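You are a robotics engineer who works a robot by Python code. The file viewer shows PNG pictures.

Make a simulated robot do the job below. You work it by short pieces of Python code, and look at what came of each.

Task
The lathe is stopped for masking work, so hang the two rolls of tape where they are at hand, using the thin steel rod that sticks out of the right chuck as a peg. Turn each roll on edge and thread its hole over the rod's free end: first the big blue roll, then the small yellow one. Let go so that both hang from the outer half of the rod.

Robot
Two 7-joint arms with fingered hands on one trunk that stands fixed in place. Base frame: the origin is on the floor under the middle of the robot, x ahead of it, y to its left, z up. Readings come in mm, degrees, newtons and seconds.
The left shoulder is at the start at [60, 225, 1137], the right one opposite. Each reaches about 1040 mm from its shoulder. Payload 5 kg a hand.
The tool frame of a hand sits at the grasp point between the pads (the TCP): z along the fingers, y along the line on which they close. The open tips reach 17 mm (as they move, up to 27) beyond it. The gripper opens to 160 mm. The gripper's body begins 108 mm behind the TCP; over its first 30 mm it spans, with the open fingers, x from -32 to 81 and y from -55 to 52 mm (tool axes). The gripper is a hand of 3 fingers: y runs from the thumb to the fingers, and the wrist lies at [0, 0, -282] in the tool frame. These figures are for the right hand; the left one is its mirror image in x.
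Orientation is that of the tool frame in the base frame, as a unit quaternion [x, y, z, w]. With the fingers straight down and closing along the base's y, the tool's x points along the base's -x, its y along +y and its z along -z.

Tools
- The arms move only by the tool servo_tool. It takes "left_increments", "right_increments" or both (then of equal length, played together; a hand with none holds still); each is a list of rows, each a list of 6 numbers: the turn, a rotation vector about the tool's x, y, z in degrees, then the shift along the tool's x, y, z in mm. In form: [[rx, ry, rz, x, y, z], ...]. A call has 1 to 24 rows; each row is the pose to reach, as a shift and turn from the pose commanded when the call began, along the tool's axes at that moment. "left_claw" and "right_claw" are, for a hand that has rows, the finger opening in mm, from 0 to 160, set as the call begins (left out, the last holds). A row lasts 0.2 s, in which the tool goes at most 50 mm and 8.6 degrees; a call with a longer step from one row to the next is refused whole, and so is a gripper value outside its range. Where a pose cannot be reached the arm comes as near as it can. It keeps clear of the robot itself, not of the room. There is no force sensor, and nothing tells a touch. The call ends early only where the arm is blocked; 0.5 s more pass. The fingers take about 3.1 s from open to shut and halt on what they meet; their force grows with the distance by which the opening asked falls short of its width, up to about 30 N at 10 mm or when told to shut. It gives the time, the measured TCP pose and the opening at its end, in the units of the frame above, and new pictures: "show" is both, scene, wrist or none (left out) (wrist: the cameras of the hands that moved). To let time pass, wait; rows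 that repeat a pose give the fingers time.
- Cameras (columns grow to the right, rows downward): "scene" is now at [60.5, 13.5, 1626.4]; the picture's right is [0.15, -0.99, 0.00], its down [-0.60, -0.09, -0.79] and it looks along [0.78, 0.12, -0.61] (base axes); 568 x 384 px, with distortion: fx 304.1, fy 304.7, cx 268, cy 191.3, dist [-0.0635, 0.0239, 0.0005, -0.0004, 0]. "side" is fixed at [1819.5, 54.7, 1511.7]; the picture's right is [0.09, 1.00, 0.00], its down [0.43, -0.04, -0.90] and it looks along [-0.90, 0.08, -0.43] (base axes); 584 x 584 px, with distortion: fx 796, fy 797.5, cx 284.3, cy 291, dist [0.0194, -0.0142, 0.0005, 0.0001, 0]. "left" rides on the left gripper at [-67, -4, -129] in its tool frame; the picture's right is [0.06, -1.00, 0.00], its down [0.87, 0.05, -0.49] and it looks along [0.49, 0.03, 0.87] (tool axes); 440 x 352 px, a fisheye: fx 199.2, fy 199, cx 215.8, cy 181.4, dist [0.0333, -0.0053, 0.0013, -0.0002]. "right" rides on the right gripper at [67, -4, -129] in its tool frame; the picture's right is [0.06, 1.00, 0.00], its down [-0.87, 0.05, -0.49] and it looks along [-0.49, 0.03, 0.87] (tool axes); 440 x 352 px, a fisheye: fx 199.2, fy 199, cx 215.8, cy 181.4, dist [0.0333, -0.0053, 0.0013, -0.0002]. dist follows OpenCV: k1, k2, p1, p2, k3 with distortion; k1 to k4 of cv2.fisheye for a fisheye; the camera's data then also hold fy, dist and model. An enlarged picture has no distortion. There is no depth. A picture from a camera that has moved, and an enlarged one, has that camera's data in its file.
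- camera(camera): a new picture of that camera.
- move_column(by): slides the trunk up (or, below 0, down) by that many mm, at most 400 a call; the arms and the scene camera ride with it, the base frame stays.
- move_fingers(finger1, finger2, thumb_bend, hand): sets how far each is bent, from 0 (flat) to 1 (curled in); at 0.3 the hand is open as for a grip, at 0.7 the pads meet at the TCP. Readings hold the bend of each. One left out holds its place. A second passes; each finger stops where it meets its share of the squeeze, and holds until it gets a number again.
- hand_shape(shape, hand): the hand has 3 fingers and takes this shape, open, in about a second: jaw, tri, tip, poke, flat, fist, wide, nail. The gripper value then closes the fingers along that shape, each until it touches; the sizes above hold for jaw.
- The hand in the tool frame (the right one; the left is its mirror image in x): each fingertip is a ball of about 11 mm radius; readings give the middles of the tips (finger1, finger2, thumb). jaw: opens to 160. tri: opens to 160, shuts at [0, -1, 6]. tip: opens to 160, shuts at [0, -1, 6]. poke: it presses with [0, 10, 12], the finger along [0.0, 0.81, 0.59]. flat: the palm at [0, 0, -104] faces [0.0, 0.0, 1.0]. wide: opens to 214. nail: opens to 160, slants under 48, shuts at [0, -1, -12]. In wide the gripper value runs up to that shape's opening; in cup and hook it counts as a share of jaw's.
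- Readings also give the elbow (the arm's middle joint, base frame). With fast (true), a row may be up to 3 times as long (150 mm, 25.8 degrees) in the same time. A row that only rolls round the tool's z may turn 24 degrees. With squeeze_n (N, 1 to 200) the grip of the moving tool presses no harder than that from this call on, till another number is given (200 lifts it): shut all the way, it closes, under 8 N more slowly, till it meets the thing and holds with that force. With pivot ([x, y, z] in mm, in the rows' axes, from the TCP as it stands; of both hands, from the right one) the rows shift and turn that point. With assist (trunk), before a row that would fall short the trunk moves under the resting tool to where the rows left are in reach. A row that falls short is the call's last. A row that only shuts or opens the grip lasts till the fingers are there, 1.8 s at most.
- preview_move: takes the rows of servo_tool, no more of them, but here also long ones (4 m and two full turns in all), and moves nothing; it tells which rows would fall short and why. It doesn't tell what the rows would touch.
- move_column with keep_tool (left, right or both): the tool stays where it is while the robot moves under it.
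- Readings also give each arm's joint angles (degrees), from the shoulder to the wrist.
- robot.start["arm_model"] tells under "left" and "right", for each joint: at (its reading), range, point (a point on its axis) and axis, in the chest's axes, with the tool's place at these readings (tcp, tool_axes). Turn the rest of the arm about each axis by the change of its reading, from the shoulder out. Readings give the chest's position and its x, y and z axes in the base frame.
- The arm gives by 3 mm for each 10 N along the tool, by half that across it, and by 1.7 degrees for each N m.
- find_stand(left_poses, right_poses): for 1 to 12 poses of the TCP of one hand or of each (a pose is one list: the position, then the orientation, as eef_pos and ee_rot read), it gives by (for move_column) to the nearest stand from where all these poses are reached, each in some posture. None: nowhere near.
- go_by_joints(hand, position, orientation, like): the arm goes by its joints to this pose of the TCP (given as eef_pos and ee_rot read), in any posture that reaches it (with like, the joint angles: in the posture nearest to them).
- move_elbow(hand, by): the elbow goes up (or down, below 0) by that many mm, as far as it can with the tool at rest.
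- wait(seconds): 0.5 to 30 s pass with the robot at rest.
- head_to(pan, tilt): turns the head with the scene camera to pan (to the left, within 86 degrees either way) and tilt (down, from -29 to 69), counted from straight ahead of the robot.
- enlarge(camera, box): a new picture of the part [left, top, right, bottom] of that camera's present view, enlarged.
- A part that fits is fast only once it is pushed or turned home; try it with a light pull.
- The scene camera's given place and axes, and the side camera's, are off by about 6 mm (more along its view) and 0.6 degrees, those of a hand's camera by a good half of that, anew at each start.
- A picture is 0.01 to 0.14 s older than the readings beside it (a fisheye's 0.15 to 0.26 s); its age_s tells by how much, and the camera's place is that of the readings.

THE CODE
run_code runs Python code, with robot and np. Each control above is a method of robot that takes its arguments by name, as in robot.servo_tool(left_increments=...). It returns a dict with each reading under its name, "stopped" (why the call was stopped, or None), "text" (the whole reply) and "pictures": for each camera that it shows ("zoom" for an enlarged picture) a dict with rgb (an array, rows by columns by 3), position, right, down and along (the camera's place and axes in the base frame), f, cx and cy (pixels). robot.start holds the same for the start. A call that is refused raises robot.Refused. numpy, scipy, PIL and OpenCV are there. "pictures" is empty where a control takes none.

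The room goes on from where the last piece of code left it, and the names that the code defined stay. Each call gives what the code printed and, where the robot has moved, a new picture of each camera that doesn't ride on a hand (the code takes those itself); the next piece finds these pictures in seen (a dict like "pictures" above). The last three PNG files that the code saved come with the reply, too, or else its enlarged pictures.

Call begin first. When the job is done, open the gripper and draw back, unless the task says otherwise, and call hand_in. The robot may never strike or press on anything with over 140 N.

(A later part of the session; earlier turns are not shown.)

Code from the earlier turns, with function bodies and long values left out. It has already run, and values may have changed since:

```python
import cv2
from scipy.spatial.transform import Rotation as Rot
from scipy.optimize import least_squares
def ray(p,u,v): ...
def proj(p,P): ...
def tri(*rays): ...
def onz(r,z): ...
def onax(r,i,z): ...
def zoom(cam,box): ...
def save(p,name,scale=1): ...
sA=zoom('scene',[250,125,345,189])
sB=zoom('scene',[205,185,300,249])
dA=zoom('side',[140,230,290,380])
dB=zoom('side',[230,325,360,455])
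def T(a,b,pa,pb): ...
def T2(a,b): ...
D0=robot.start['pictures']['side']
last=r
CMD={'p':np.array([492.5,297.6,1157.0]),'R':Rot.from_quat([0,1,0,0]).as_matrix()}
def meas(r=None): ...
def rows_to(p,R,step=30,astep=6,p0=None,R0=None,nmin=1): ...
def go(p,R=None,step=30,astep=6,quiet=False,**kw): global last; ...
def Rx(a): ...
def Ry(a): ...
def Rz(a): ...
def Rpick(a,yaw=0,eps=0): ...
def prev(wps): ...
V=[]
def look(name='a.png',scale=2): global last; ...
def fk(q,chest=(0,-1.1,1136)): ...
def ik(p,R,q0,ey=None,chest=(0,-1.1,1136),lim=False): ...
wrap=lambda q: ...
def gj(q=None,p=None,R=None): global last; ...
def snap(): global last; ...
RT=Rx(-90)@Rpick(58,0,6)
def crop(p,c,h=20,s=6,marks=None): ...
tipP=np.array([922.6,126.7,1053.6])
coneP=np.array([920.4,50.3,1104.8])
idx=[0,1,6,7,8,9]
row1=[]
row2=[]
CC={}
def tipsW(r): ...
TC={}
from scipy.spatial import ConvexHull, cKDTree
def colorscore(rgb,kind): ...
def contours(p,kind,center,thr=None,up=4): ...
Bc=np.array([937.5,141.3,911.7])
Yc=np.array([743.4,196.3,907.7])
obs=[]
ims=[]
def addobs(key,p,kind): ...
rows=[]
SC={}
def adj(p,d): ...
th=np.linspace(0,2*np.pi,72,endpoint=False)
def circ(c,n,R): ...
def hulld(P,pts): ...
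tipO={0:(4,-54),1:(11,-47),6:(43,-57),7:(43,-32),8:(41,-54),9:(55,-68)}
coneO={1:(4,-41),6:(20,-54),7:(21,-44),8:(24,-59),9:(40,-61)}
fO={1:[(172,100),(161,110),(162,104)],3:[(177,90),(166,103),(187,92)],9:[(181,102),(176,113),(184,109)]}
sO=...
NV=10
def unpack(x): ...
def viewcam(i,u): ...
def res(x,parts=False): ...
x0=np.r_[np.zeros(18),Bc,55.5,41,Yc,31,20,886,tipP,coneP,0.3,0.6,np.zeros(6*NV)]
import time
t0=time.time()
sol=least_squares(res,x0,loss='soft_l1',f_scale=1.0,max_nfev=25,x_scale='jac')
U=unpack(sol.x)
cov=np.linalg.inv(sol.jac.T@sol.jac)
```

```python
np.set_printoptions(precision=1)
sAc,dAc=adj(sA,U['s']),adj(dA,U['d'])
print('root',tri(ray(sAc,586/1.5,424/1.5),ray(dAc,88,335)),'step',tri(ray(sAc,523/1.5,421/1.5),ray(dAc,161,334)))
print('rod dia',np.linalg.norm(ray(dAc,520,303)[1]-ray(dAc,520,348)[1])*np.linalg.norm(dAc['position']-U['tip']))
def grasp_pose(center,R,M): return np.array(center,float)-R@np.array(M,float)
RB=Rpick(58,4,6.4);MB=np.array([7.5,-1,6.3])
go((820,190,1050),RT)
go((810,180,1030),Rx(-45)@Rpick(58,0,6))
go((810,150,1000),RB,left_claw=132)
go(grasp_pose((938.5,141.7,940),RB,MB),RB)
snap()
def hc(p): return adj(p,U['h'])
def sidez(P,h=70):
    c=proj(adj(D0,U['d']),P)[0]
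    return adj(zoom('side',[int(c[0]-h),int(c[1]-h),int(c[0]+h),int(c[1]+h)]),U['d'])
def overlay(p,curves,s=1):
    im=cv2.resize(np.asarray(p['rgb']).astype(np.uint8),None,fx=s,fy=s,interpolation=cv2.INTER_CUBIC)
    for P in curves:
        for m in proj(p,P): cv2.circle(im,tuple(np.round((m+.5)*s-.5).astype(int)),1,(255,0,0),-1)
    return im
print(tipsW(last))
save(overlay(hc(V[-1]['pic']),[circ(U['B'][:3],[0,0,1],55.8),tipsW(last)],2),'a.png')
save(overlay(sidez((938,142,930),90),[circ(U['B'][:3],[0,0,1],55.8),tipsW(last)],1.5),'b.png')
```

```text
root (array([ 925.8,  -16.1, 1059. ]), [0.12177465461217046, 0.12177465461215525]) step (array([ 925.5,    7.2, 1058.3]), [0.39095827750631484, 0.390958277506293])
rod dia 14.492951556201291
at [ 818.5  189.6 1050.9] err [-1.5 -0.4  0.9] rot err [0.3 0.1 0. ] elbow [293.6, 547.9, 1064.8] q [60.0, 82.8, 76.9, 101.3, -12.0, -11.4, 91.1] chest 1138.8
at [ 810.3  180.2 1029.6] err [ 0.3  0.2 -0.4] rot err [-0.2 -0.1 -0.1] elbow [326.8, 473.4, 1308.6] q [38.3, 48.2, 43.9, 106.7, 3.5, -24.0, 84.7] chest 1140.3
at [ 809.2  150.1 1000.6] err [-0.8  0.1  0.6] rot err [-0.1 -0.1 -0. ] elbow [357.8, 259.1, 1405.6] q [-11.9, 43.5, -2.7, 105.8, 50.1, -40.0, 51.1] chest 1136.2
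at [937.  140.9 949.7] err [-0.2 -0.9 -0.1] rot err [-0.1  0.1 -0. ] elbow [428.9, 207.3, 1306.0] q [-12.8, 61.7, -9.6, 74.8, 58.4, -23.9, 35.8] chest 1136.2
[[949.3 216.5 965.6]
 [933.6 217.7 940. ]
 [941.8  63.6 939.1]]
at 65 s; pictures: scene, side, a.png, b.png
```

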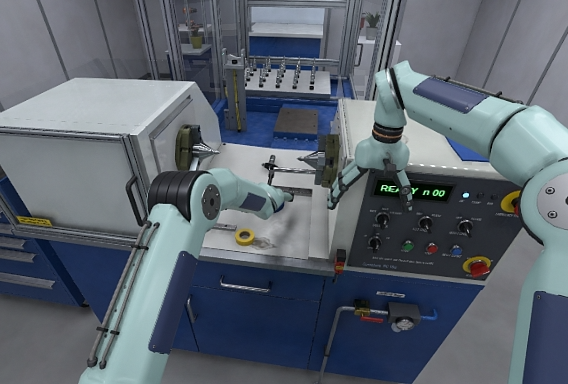

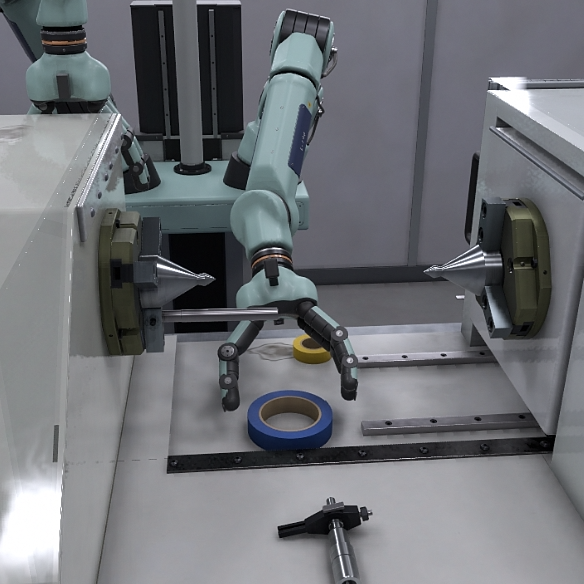

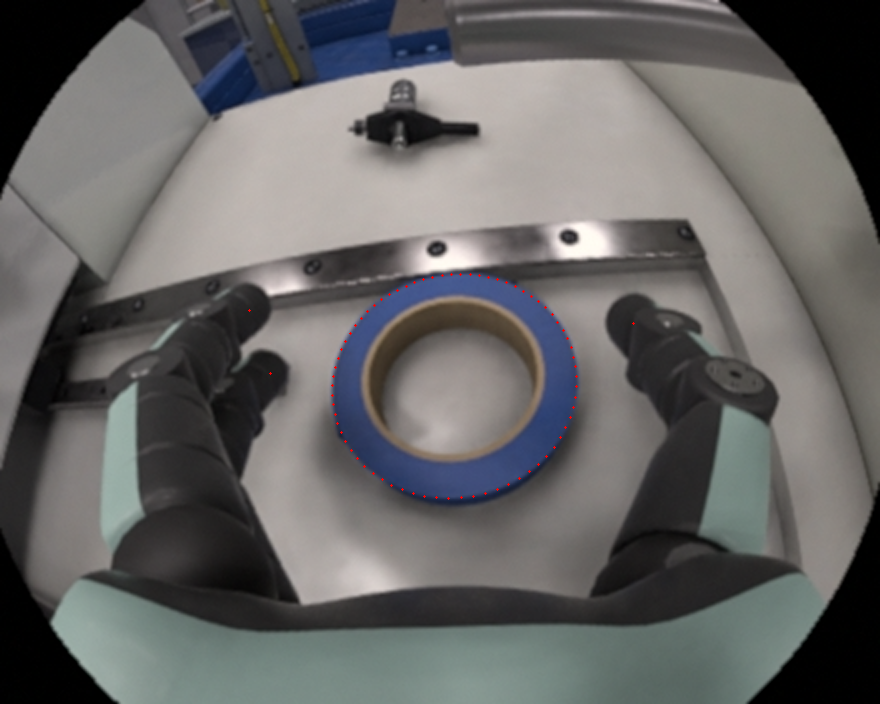

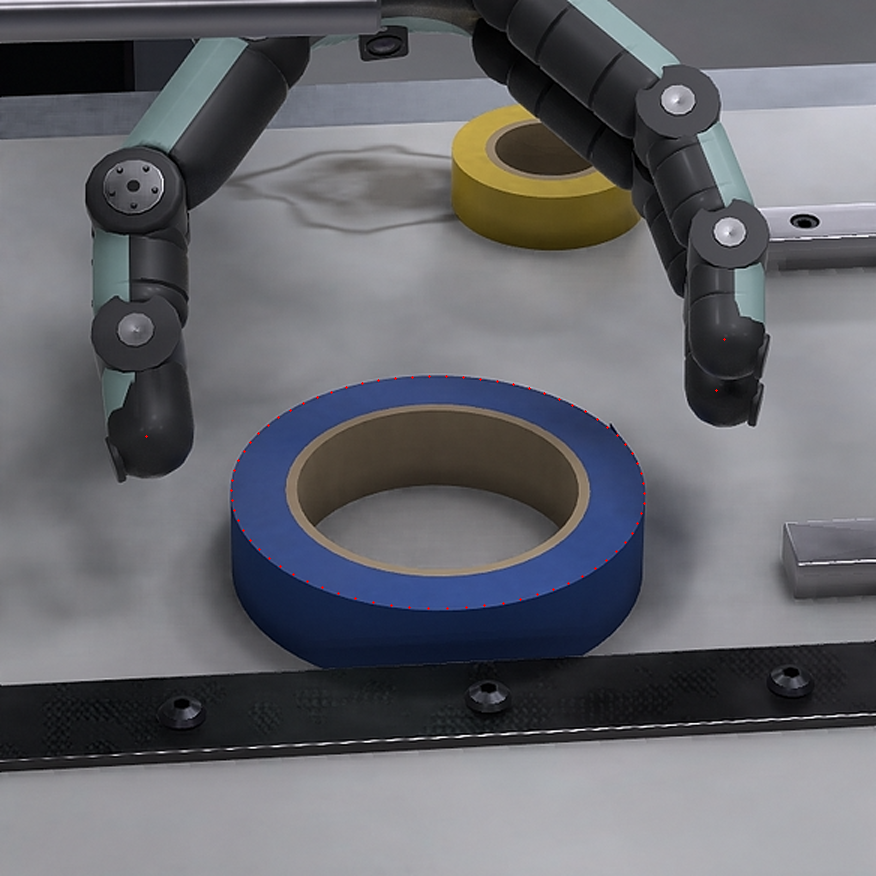

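```python
go(grasp_pose((938.5,141.9,915),RB,MB),RB,step=10)
go(grasp_pose((938.5,141.9,906.3),RB,MB),RB,step=4)
snap();print(tipsW(last),last['left_fingertips'],last['left_bend'])
save(overlay(hc(V[-1]['pic']),[circ(U['B'][:3],[0,0,1],55.8),tipsW(last)],2),'a.png')
save(overlay(sidez((938,142,915),75),[circ(U['B'][:3],[0,0,1],55.8),tipsW(last)],1.5),'b.png')
```

```text
at [936.6 143.3 923.8] err [-0.6  1.3 -1. ] rot err [-0.1 -0.  -0. ] elbow [430.1, 212.2, 1291.0] q [-10.7, 63.9, -7.5, 74.3, 54.5, -26.1, 39.2] chest 1136.2
at [936.2 143.7 916.7] err [-1.   1.7  0.6] rot err [-0.2 -0.   0.1] elbow [435.1, 214.0, 1286.4] q [-10.0, 64.6, -6.9, 74.2, 53.4, -26.8, 40.2] chest 1136.2
[[949.  218.9 933. ]
 [933.3 220.2 907.5]
 [941.6  66.1 906.2]] [[-14.8, 76.5, 6.3], [15.2, 75.5, 6.7], [0.4, -78.1, 5.2]] [0.37, 0.37, 0.38]
at 68 s; pictures: scene, side, a.png, b.png
```

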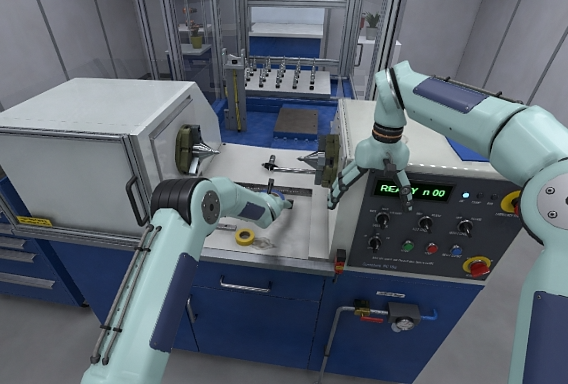

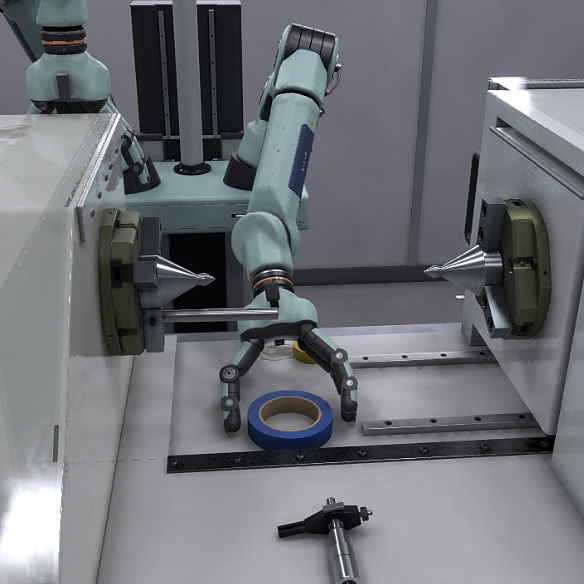

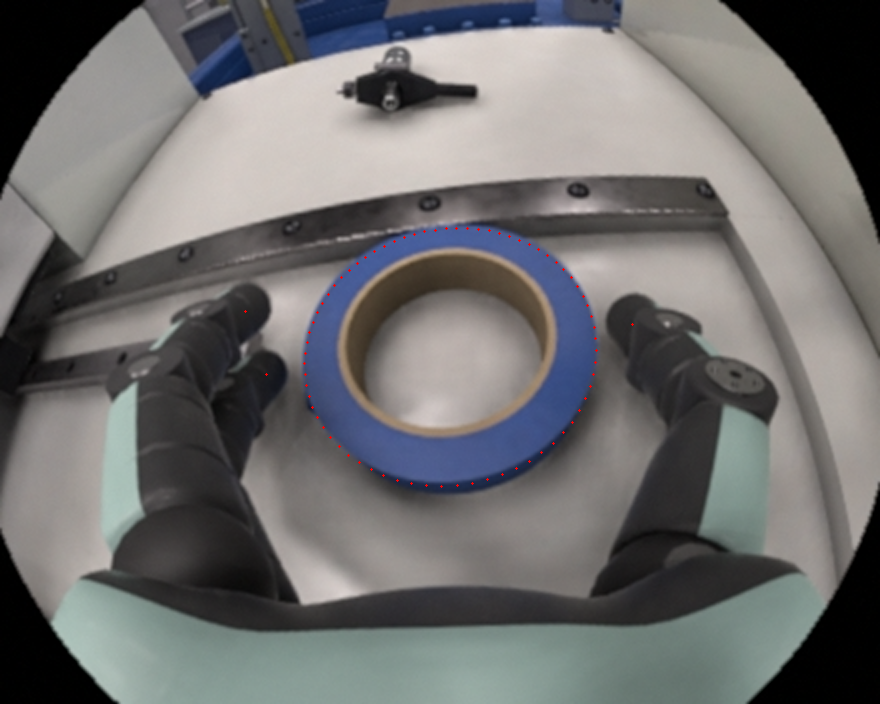

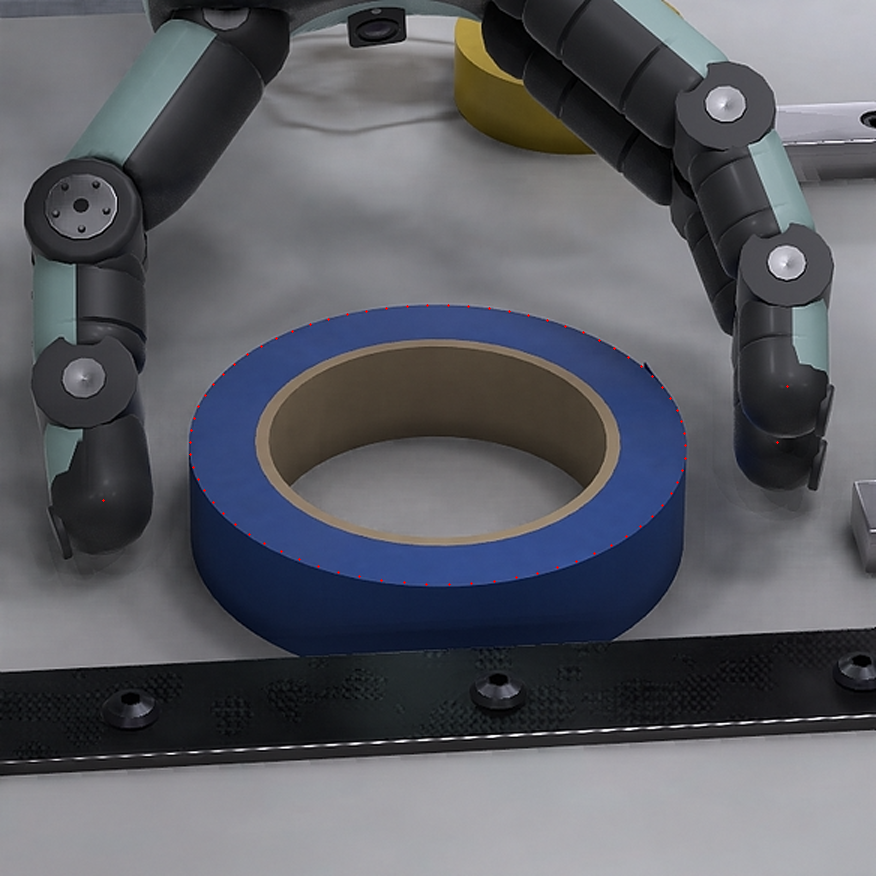

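```python
def claw(w,n=1,**kw):
    global last
    last=robot.servo_tool(left_increments=[[0]*6]*n,left_claw=w,**kw)
    print(last['stopped'],'w',last['left_gripper_width'],last['left_fingertips'],last['left_bend'],'tipsW',tipsW(last).round(1).tolist())
go(grasp_pose((938.8,141.5,906.0),RB,MB),RB,step=4)
claw(118,squeeze_n=16)
claw(102,4)
snap()
save(overlay(hc(V[-1]['pic']),[circ(U['B'][:3],[0,0,1],55.8),tipsW(last)],2),'a.png')
save(overlay(sidez((938,142,915),75),[circ(U['B'][:3],[0,0,1],55.8),tipsW(last)],1.5),'b.png')
```

```text
at [936.6 140.5 915.7] err [-0.9 -1.1 -0.1] rot err [-0.   0.1  0. ] elbow [435.4, 210.5, 1286.8] q [-10.2, 64.7, -7.0, 73.9, 53.7, -26.7, 40.0] chest 1136.1
None w 117.5 [[-15.1, 69.2, 7.2], [14.9, 68.5, 7.0], [-0.6, -70.1, 4.8]] [0.41, 0.41, 0.41] tipsW [[950.0, 208.8, 931.2], [933.8, 210.3, 906.0], [941.7, 71.1, 907.1]]
None w 100.0 [[-15.4, 57.2, 7.3], [14.7, 63.8, 6.1], [0.1, -64.9, 4.7]] [0.47, 0.44, 0.45] tipsW [[950.3, 197.1, 930.2], [933.1, 205.8, 906.2], [941.5, 76.5, 906.9]]
at 72 s; pictures: scene, side, a.png, b.png
```

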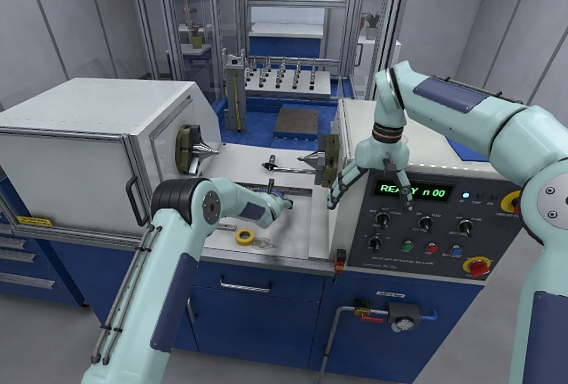

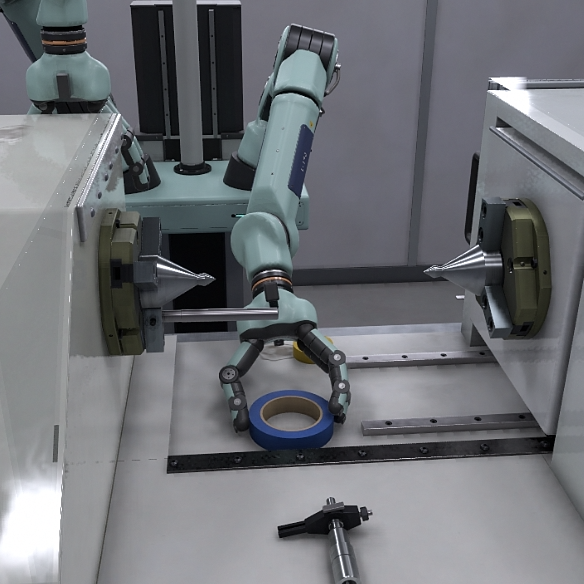

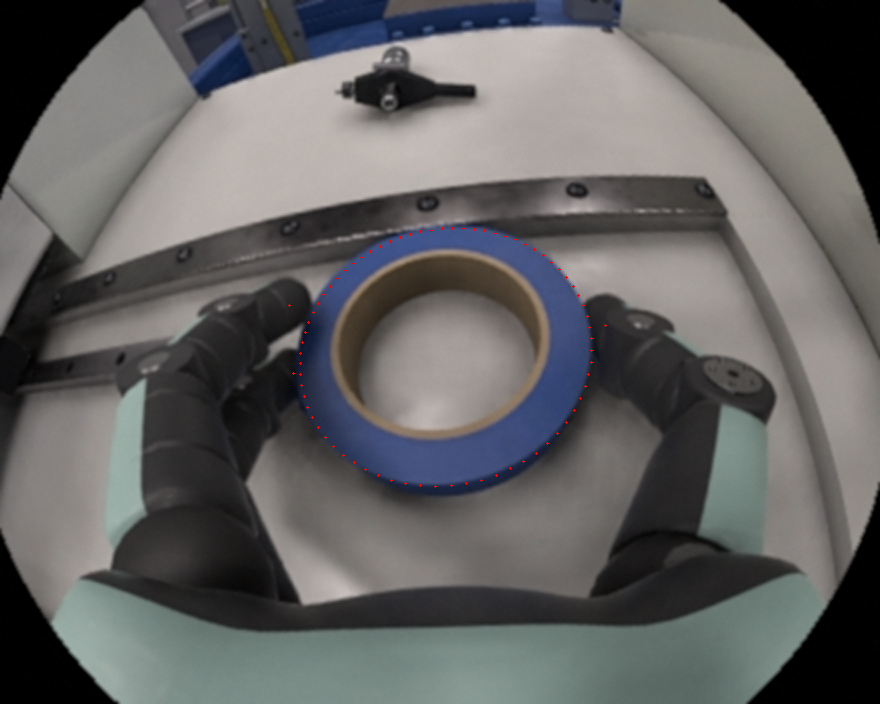

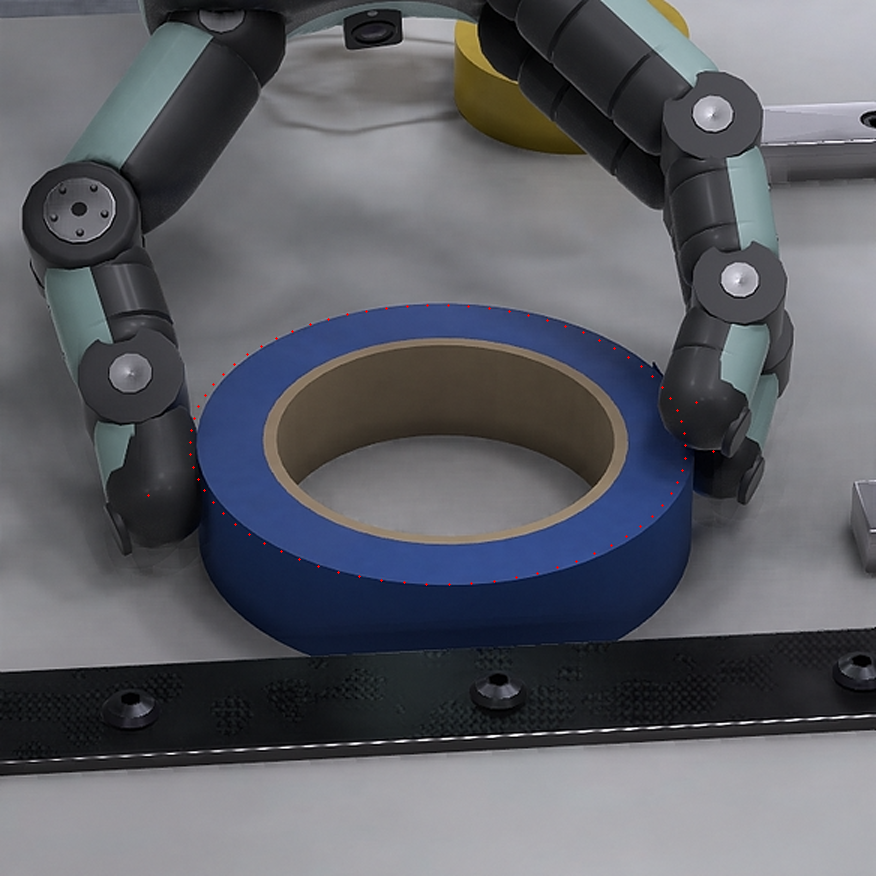

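```python
DIM={'b':(55.8,41.6,23.8),'y':(30.2,20.6,18.8)}
def contours_all(p,kind,c,rad,thr=None,up=3):
    sc=cv2.GaussianBlur(colorscore(p['rgb'],kind),(0,0),0.6)
    thr=thr or (0.13 if kind=='b' else 0.2)
    big=cv2.resize(sc,None,fx=up,fy=up,interpolation=cv2.INTER_CUBIC)
    cs,h=cv2.findContours((big>thr).astype(np.uint8),cv2.RETR_LIST,cv2.CHAIN_APPROX_NONE)
    P=np.vstack([(k[:,0]+.5)/up-.5 for k in cs if len(k)>60])
    P=P[np.linalg.norm(P-c,axis=1)<rad]
    return P[np.linspace(0,len(P)-1,min(len(P),240)).astype(int)]
def rollcurves(kind,c,n):
    R_,Rc,H=DIM[kind];n=np.array(n)/np.linalg.norm(n)
    return [circ(c+n*H/2,n,R_),circ(c-n*H/2,n,R_),circ(c+n*H/2,n,Rc),circ(c-n*H/2,n,Rc)]
def fitroll(kind,cams,c0,n0):
    R_,Rc,H=DIM[kind];data=[]
    n0=np.array(n0,float)/np.linalg.norm(n0)
    for cam in cams:
        c=proj(cam,c0)[0];px=cam['f']/np.linalg.norm(cam['position']-c0)
        data.append((cam,contours_all(cam,kind,c,px*(R_*1.25+8)),px))
    a=np.cross(n0,[1,.1,.2]);a/=np.linalg.norm(a);b=np.cross(n0,a)
    def f(x):
        n=n0+a*x[3]/50+b*x[4]/50;n/=np.linalg.norm(n);c=c0+x[:3];cv=rollcurves(kind,c,n);o=[]
        for cam,P,px in data:
            bs=0.5 if cam.get('model')=='fisheye' else 0
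            d1=hulld(proj(cam,np.vstack(cv[:2])),P)+bs
            d2=hulld(proj(cam,cv[2] if (cam['position']-c)@n>0 else cv[3]),P)-bs
            o.append(np.where(abs(d1)<abs(d2),d1,d2)/px)
        return np.concatenate(o)
    s=least_squares(f,np.zeros(5),loss='soft_l1',f_scale=1.5)
    s=least_squares(f,s.x,loss='cauchy',f_scale=0.5)
    n=n0+a*s.x[3]/50+b*s.x[4]/50;n/=np.linalg.norm(n)
    return c0+s.x[:3],n,float(np.median(abs(s.fun)))
HOLD={'c':np.array([7.5,0,6.3]),'n':RB.T@np.array([0,0,1.])}
def check(kind,h=75,useside=True):
    global last
    last=robot.wait(seconds=0.5)
    mp,mR=meas();c0=mp+mR@HOLD['c'];n0=mR@HOLD['n']
    p=hc(robot.camera(camera='left')['pictures']['left']);s=sidez(c0,h)
    c,n,e=fitroll(kind,[p,s] if useside else [p],c0,n0)
    HOLD['c']=mR.T@(c-mp);HOLD['n']=mR.T@n;HOLD['cw']=c;HOLD['nw']=n;HOLD['p']=p;HOLD['s']=s
    print('roll at',c,'axis',n.round(3).tolist(),'| in tool',HOLD['c'],HOLD['n'].round(3).tolist(),'res %.2f'%e,'tips',last['left_fingertips'])
    cv=rollcurves(kind,c,n)
    save(overlay(p,[cv[0],cv[2],[U['tip']]],2),'a.png');save(overlay(s,cv[:2]+[[U['tip']]],1.4),'b.png')
check('b')
go(CMD['p']+[-3,0,20],step=6)
check('b')
```

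```text
roll at [939.1 143.  905.4] axis [-0.002, -0.003, 1.0] | in tool [7.5 1.4 7.6] [-0.841, 0.092, -0.534] res 0.30 tips [[-15.5, 58.7, 6.9], [14.7, 63.8, 6.1], [0.1, -64.9, 4.7]]
at [934.4 142.5 935.7] err [-0.1  0.9 -0.1] rot err [-0.1  0.1  0.1] elbow [426.1, 210.4, 1299.7] q [-11.4, 62.5, -8.0, 75.4, 55.4, -25.8, 38.6] chest 1136.2
roll at [936.6 143.4 925.5] axis [0.029, -0.001, 1.0] | in tool [ 7.6 -0.   7.6] [-0.858, 0.093, -0.505] res 0.51 tips [[-15.5, 58.7, 6.9], [14.7, 63.8, 6.1], [0.1, -64.9, 4.7]]
at 74 s; pictures: scene, side, a.png, b.png
```

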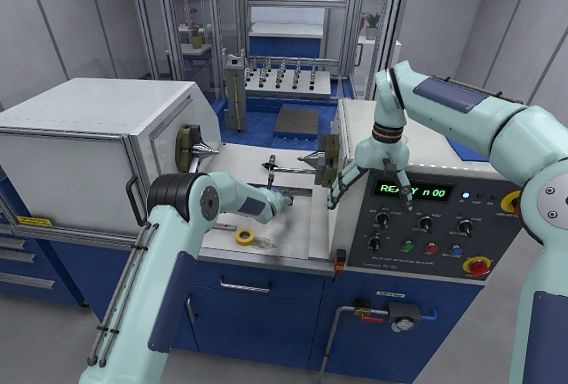

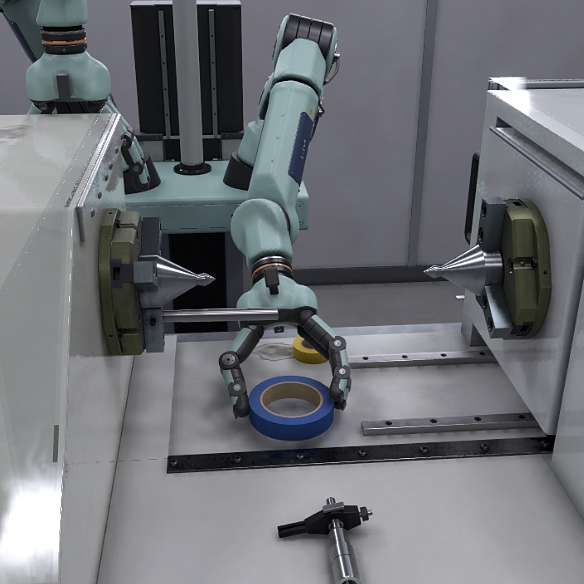

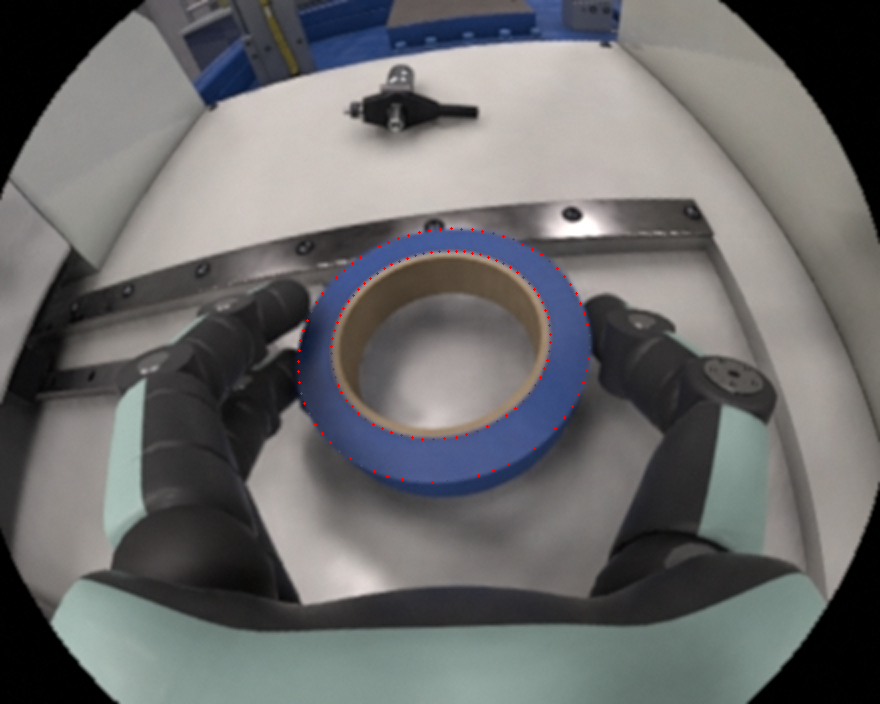

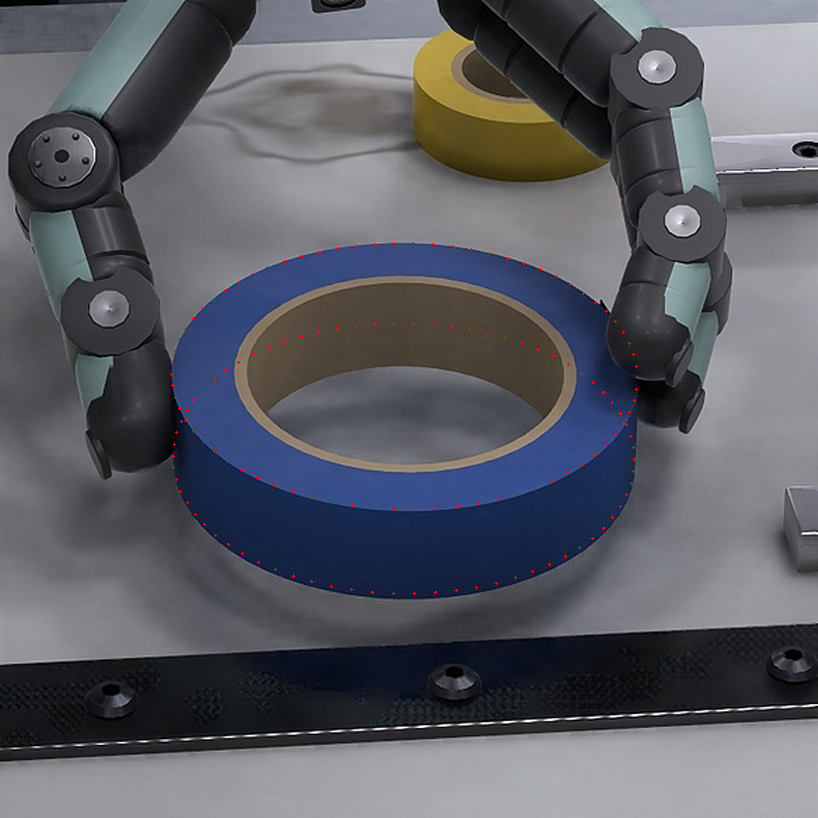

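```python
def goroll(c,R=None,**kw):
    R=CMD['R'] if R is None else R
    return go(grasp_pose(c,R,HOLD['c']),R,**kw)
goroll((850,170,960),RB,step=20)
check('b')
goroll((840,185,1000),Rx(-45)@Rpick(58,0,6.4),step=20,astep=5)
check('b')
```

```text
at [847.8 167.9 970. ] err [ 0.2 -1.1 -0.4] rot err [-0.1 -0.  -0.1] elbow [385.3, 263.7, 1373.0] q [-8.3, 48.9, -2.5, 98.2, 46.5, -36.7, 50.2] chest 1136.1
roll at [849.4 170.6 959.2] axis [0.048, 0.003, 0.999] | in tool [8.8 1.5 7.4] [-0.868, 0.096, -0.488] res 0.29 tips [[-15.5, 58.7, 6.9], [14.7, 63.8, 6.1], [0.1, -64.9, 4.7]]
at [ 837.4  190.4 1009.3] err [-0.9 -0.7 -0.4] rot err [-0.1  0.2  0.1] elbow [341.8, 474.3, 1280.9] q [37.8, 52.3, 43.8, 100.4, 3.2, -20.6, 80.3] chest 1136.2
roll at [ 838.8  183.8 1001. ] axis [0.12, 0.691, 0.713] | in tool [8.6 0.2 6.8] [-0.901, 0.085, -0.425] res 0.23 tips [[-15.5, 58.7, 6.9], [14.7, 63.8, 6.1], [0.1, -64.9, 4.7]]
at 79 s; pictures: scene, side, a.png, b.png
```

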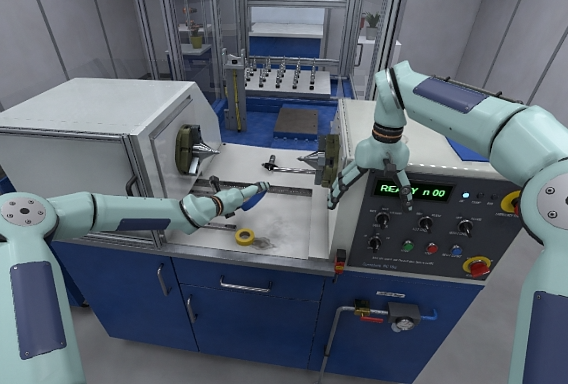

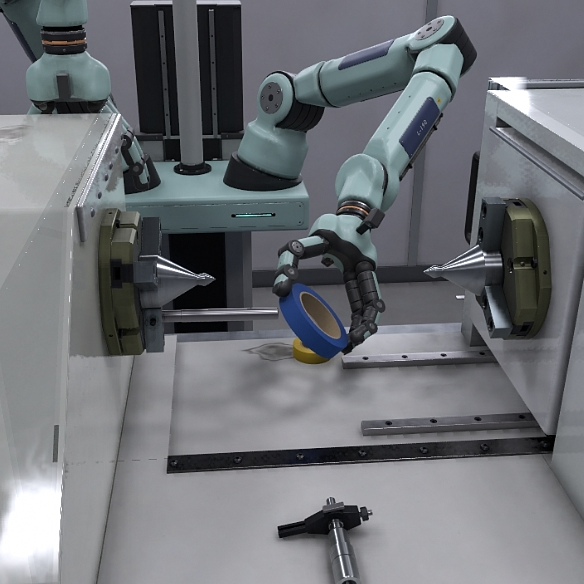

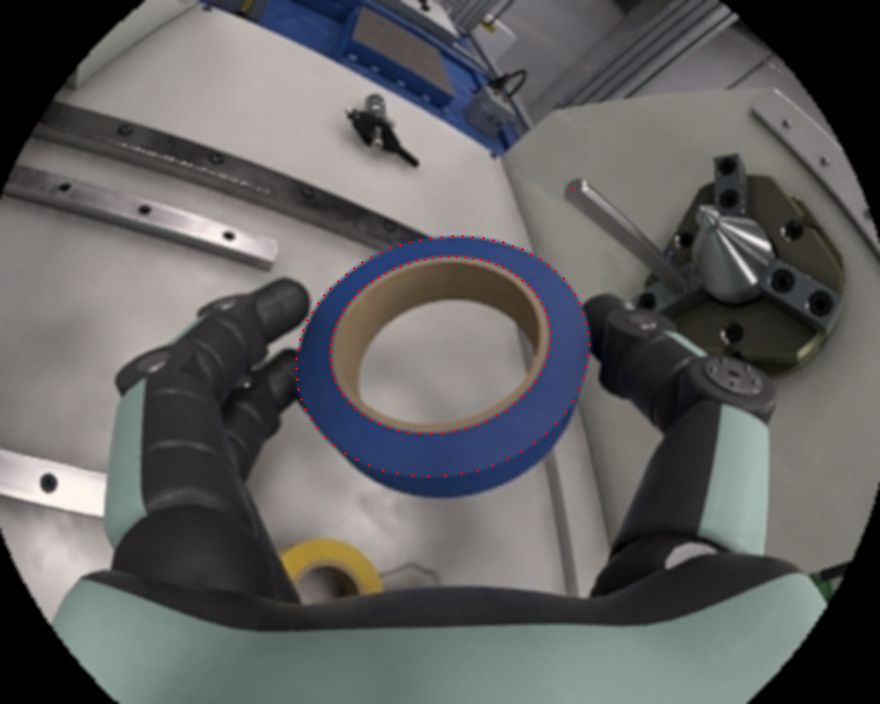

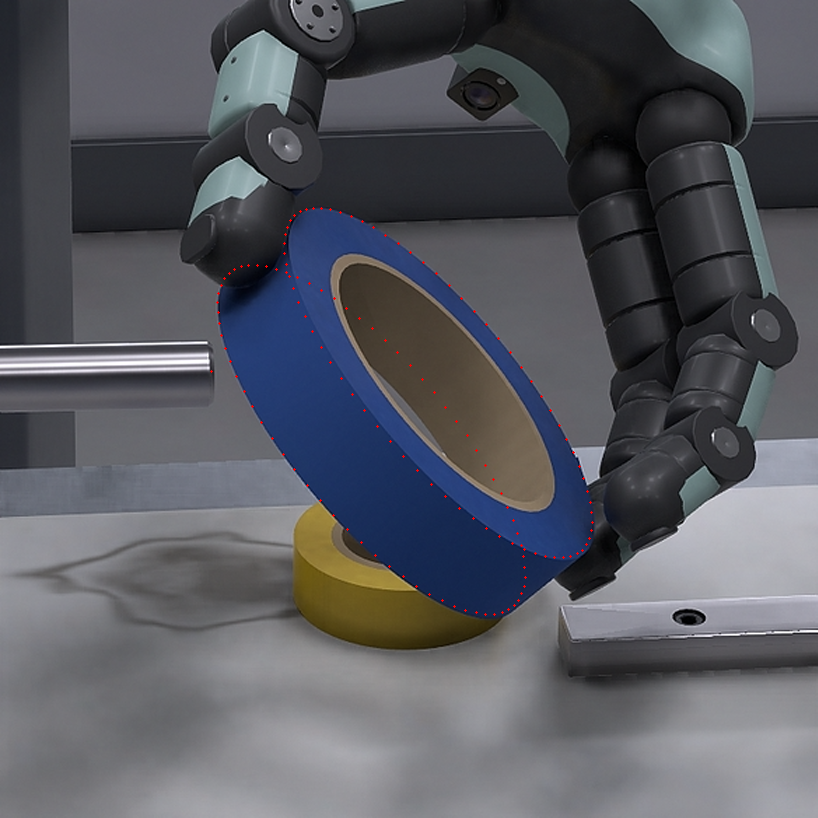

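```python
goroll((860,180,1035),Rx(-90)@Rpick(62,0,6.4),step=20,astep=5)
check('b')
last=robot.wait(seconds=2)
check('b')
```

```text
at [ 858.1  191.  1036.8] err [0.1 0.3 0.7] rot err [-0.1  0.  -0.2] elbow [317.4, 526.0, 1046.8] q [56.1, 86.4, 77.3, 95.3, -10.6, -14.0, 88.2] chest 1136.2
roll at [ 860.2  179.6 1035.1] axis [0.049, 0.999, 0.007] | in tool [9.1 0.7 7.1] [-0.899, 0.092, -0.429] res 0.33 tips [[-15.5, 58.7, 6.9], [14.7, 63.8, 6.1], [0.1, -64.9, 4.7]]
roll at [ 860.1  179.7 1035. ] axis [0.049, 0.999, 0.008] | in tool [9.  0.7 7. ] [-0.899, 0.092, -0.429] res 0.36 tips [[-15.5, 58.7, 6.9], [14.7, 63.8, 6.1], [0.1, -64.9, 4.7]]
at 85 s; pictures: scene, side, a.png, b.png
```

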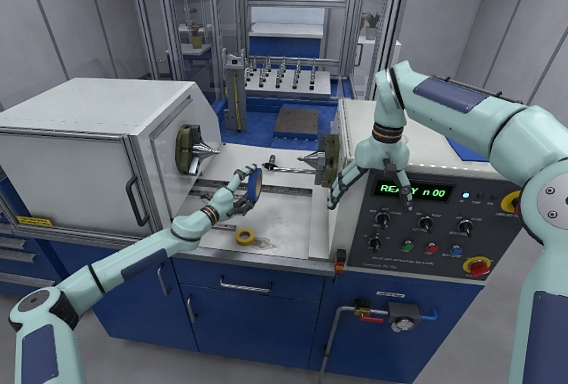

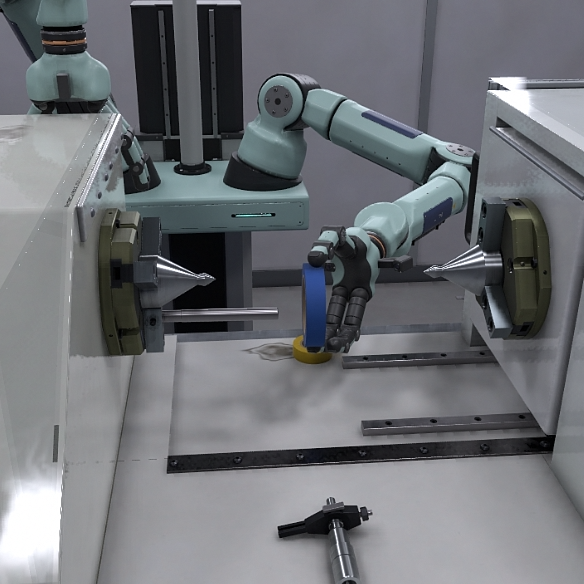

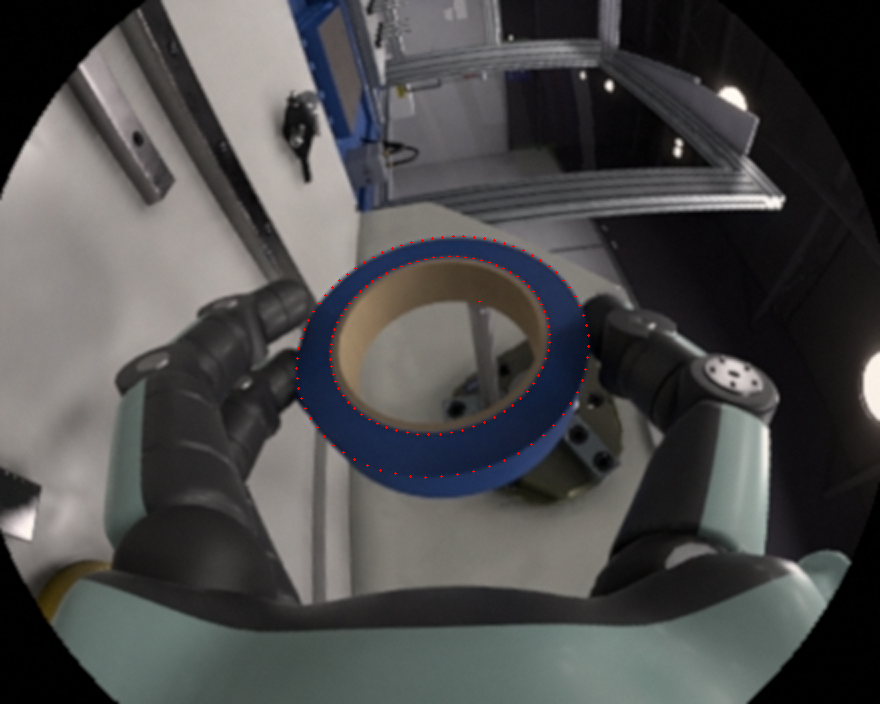

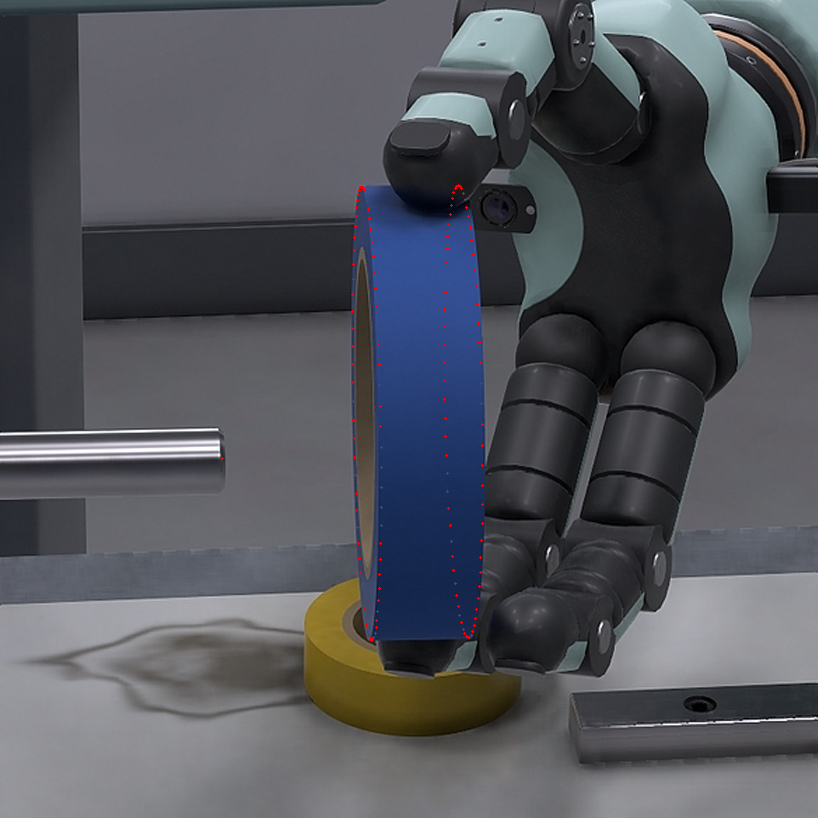

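```python
def square(target=(0,1,0)):
    n=CMD['R']@HOLD['n'];t=np.array(target,float);t/=np.linalg.norm(t)
    ax=np.cross(n,t);s=np.linalg.norm(ax)
    return Rot.from_rotvec(ax/s*np.arcsin(s)).as_matrix()@CMD['R']
RS=square()
goroll((925,155,1040),RS,step=15)
check('b',80)
```

```text
at [ 921.3  166.1 1040.8] err [-1.2  0.1 -0.8] rot err [ 0.  -0.   0.1] elbow [366.6, 475.9, 1045.8] q [46.4, 88.8, 77.9, 83.1, -9.7, -14.6, 87.6] chest 1136.1
roll at [ 923.8  154.7 1039.9] axis [-0.002, 1.0, -0.002] | in tool [ 9.5 -0.2  7.3] [-0.898, 0.094, -0.429] res 0.45 tips [[-15.5, 58.7, 6.9], [14.7, 63.8, 6.1], [0.1, -64.9, 4.7]]
at 87 s; pictures: scene, side, a.png, b.png
```

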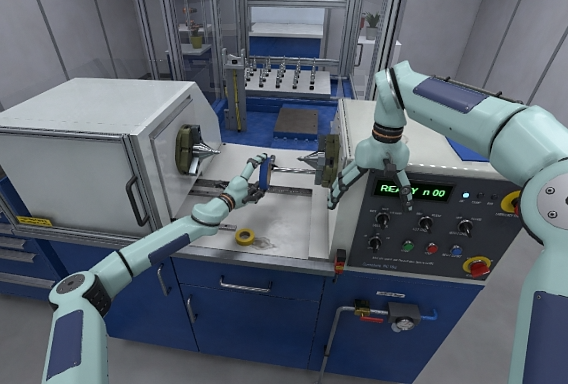

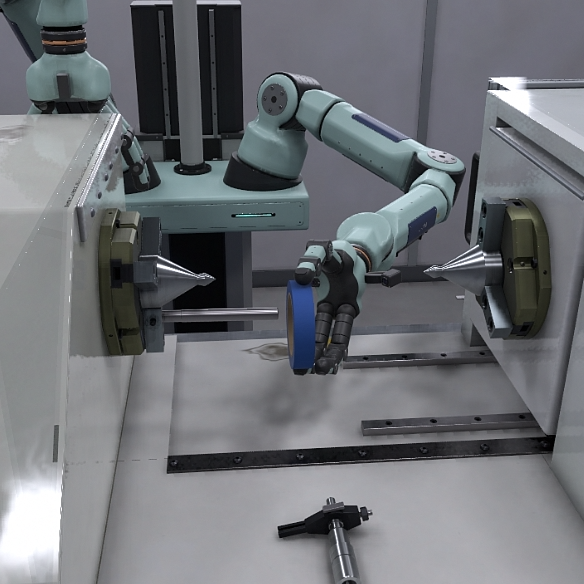

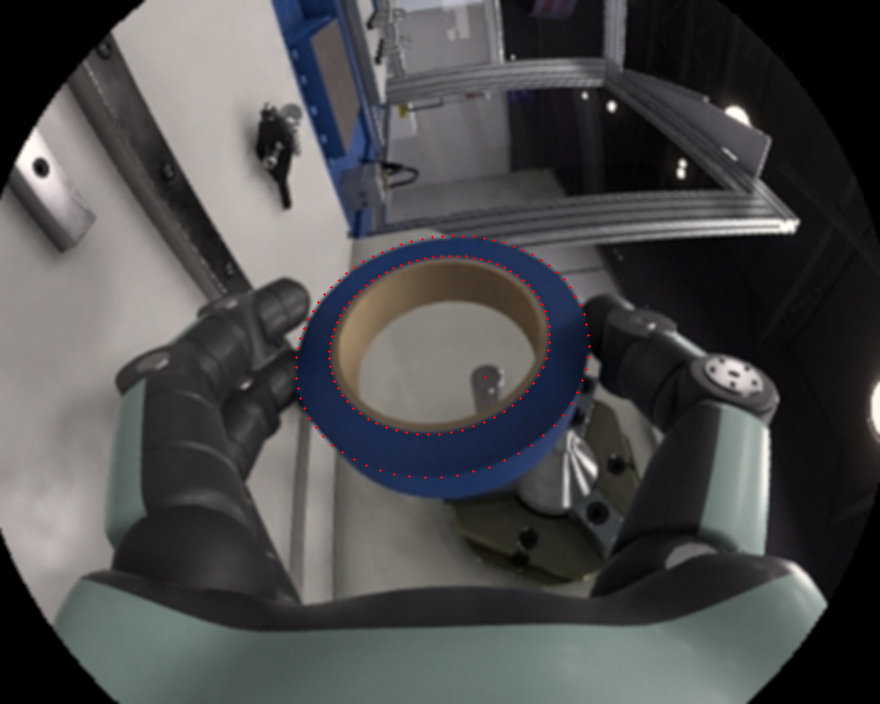

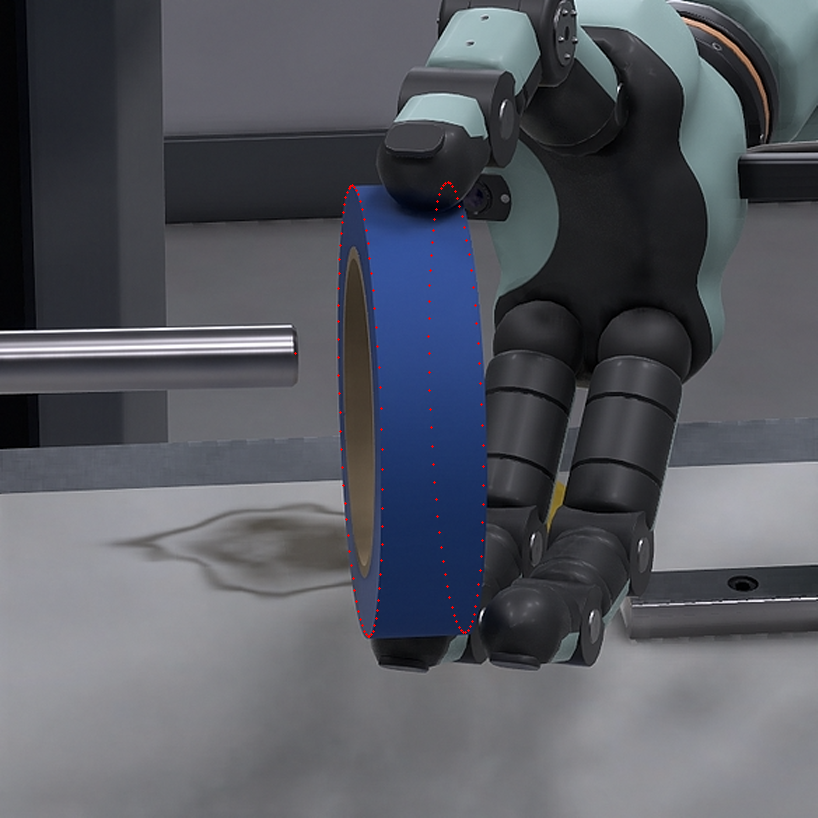

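```python
goroll((925.3,115,1040),step=8)
goroll((925.3,82,1040),step=8)
goroll((925.3,82,1030),step=4)
check('b',85)
```

```text
at [ 921.8  125.9 1039.9] err [-1.  -0.7 -0.8] rot err [ 0.  -0.   0.1] elbow [378.6, 453.7, 1044.4] q [43.1, 89.9, 77.3, 83.5, -7.8, -19.2, 87.8] chest 1136.1
at [ 923.    93.2 1041.3] err [ 0.2 -0.4  0.6] rot err [ 0.  -0.   0.1] elbow [394.1, 438.8, 1049.7] q [40.2, 90.5, 76.0, 83.4, -8.5, -22.8, 90.6] chest 1139.7
at [ 923.1   93.4 1030.2] err [ 0.3 -0.2 -0.5] rot err [ 0.  -0.   0.1] elbow [391.0, 435.2, 1037.7] q [40.4, 92.0, 76.3, 82.9, -9.9, -22.3, 90.2] chest 1139.7
roll at [ 927.2   82.8 1029.7] axis [0.004, 1.0, -0.005] | in tool [8.1 0.1 8.3] [-0.901, 0.097, -0.423] res 0.30 tips [[-15.5, 58.7, 6.9], [14.7, 63.8, 6.1], [0.1, -64.9, 4.7]]
at 91 s; pictures: scene, side, a.png, b.png
```

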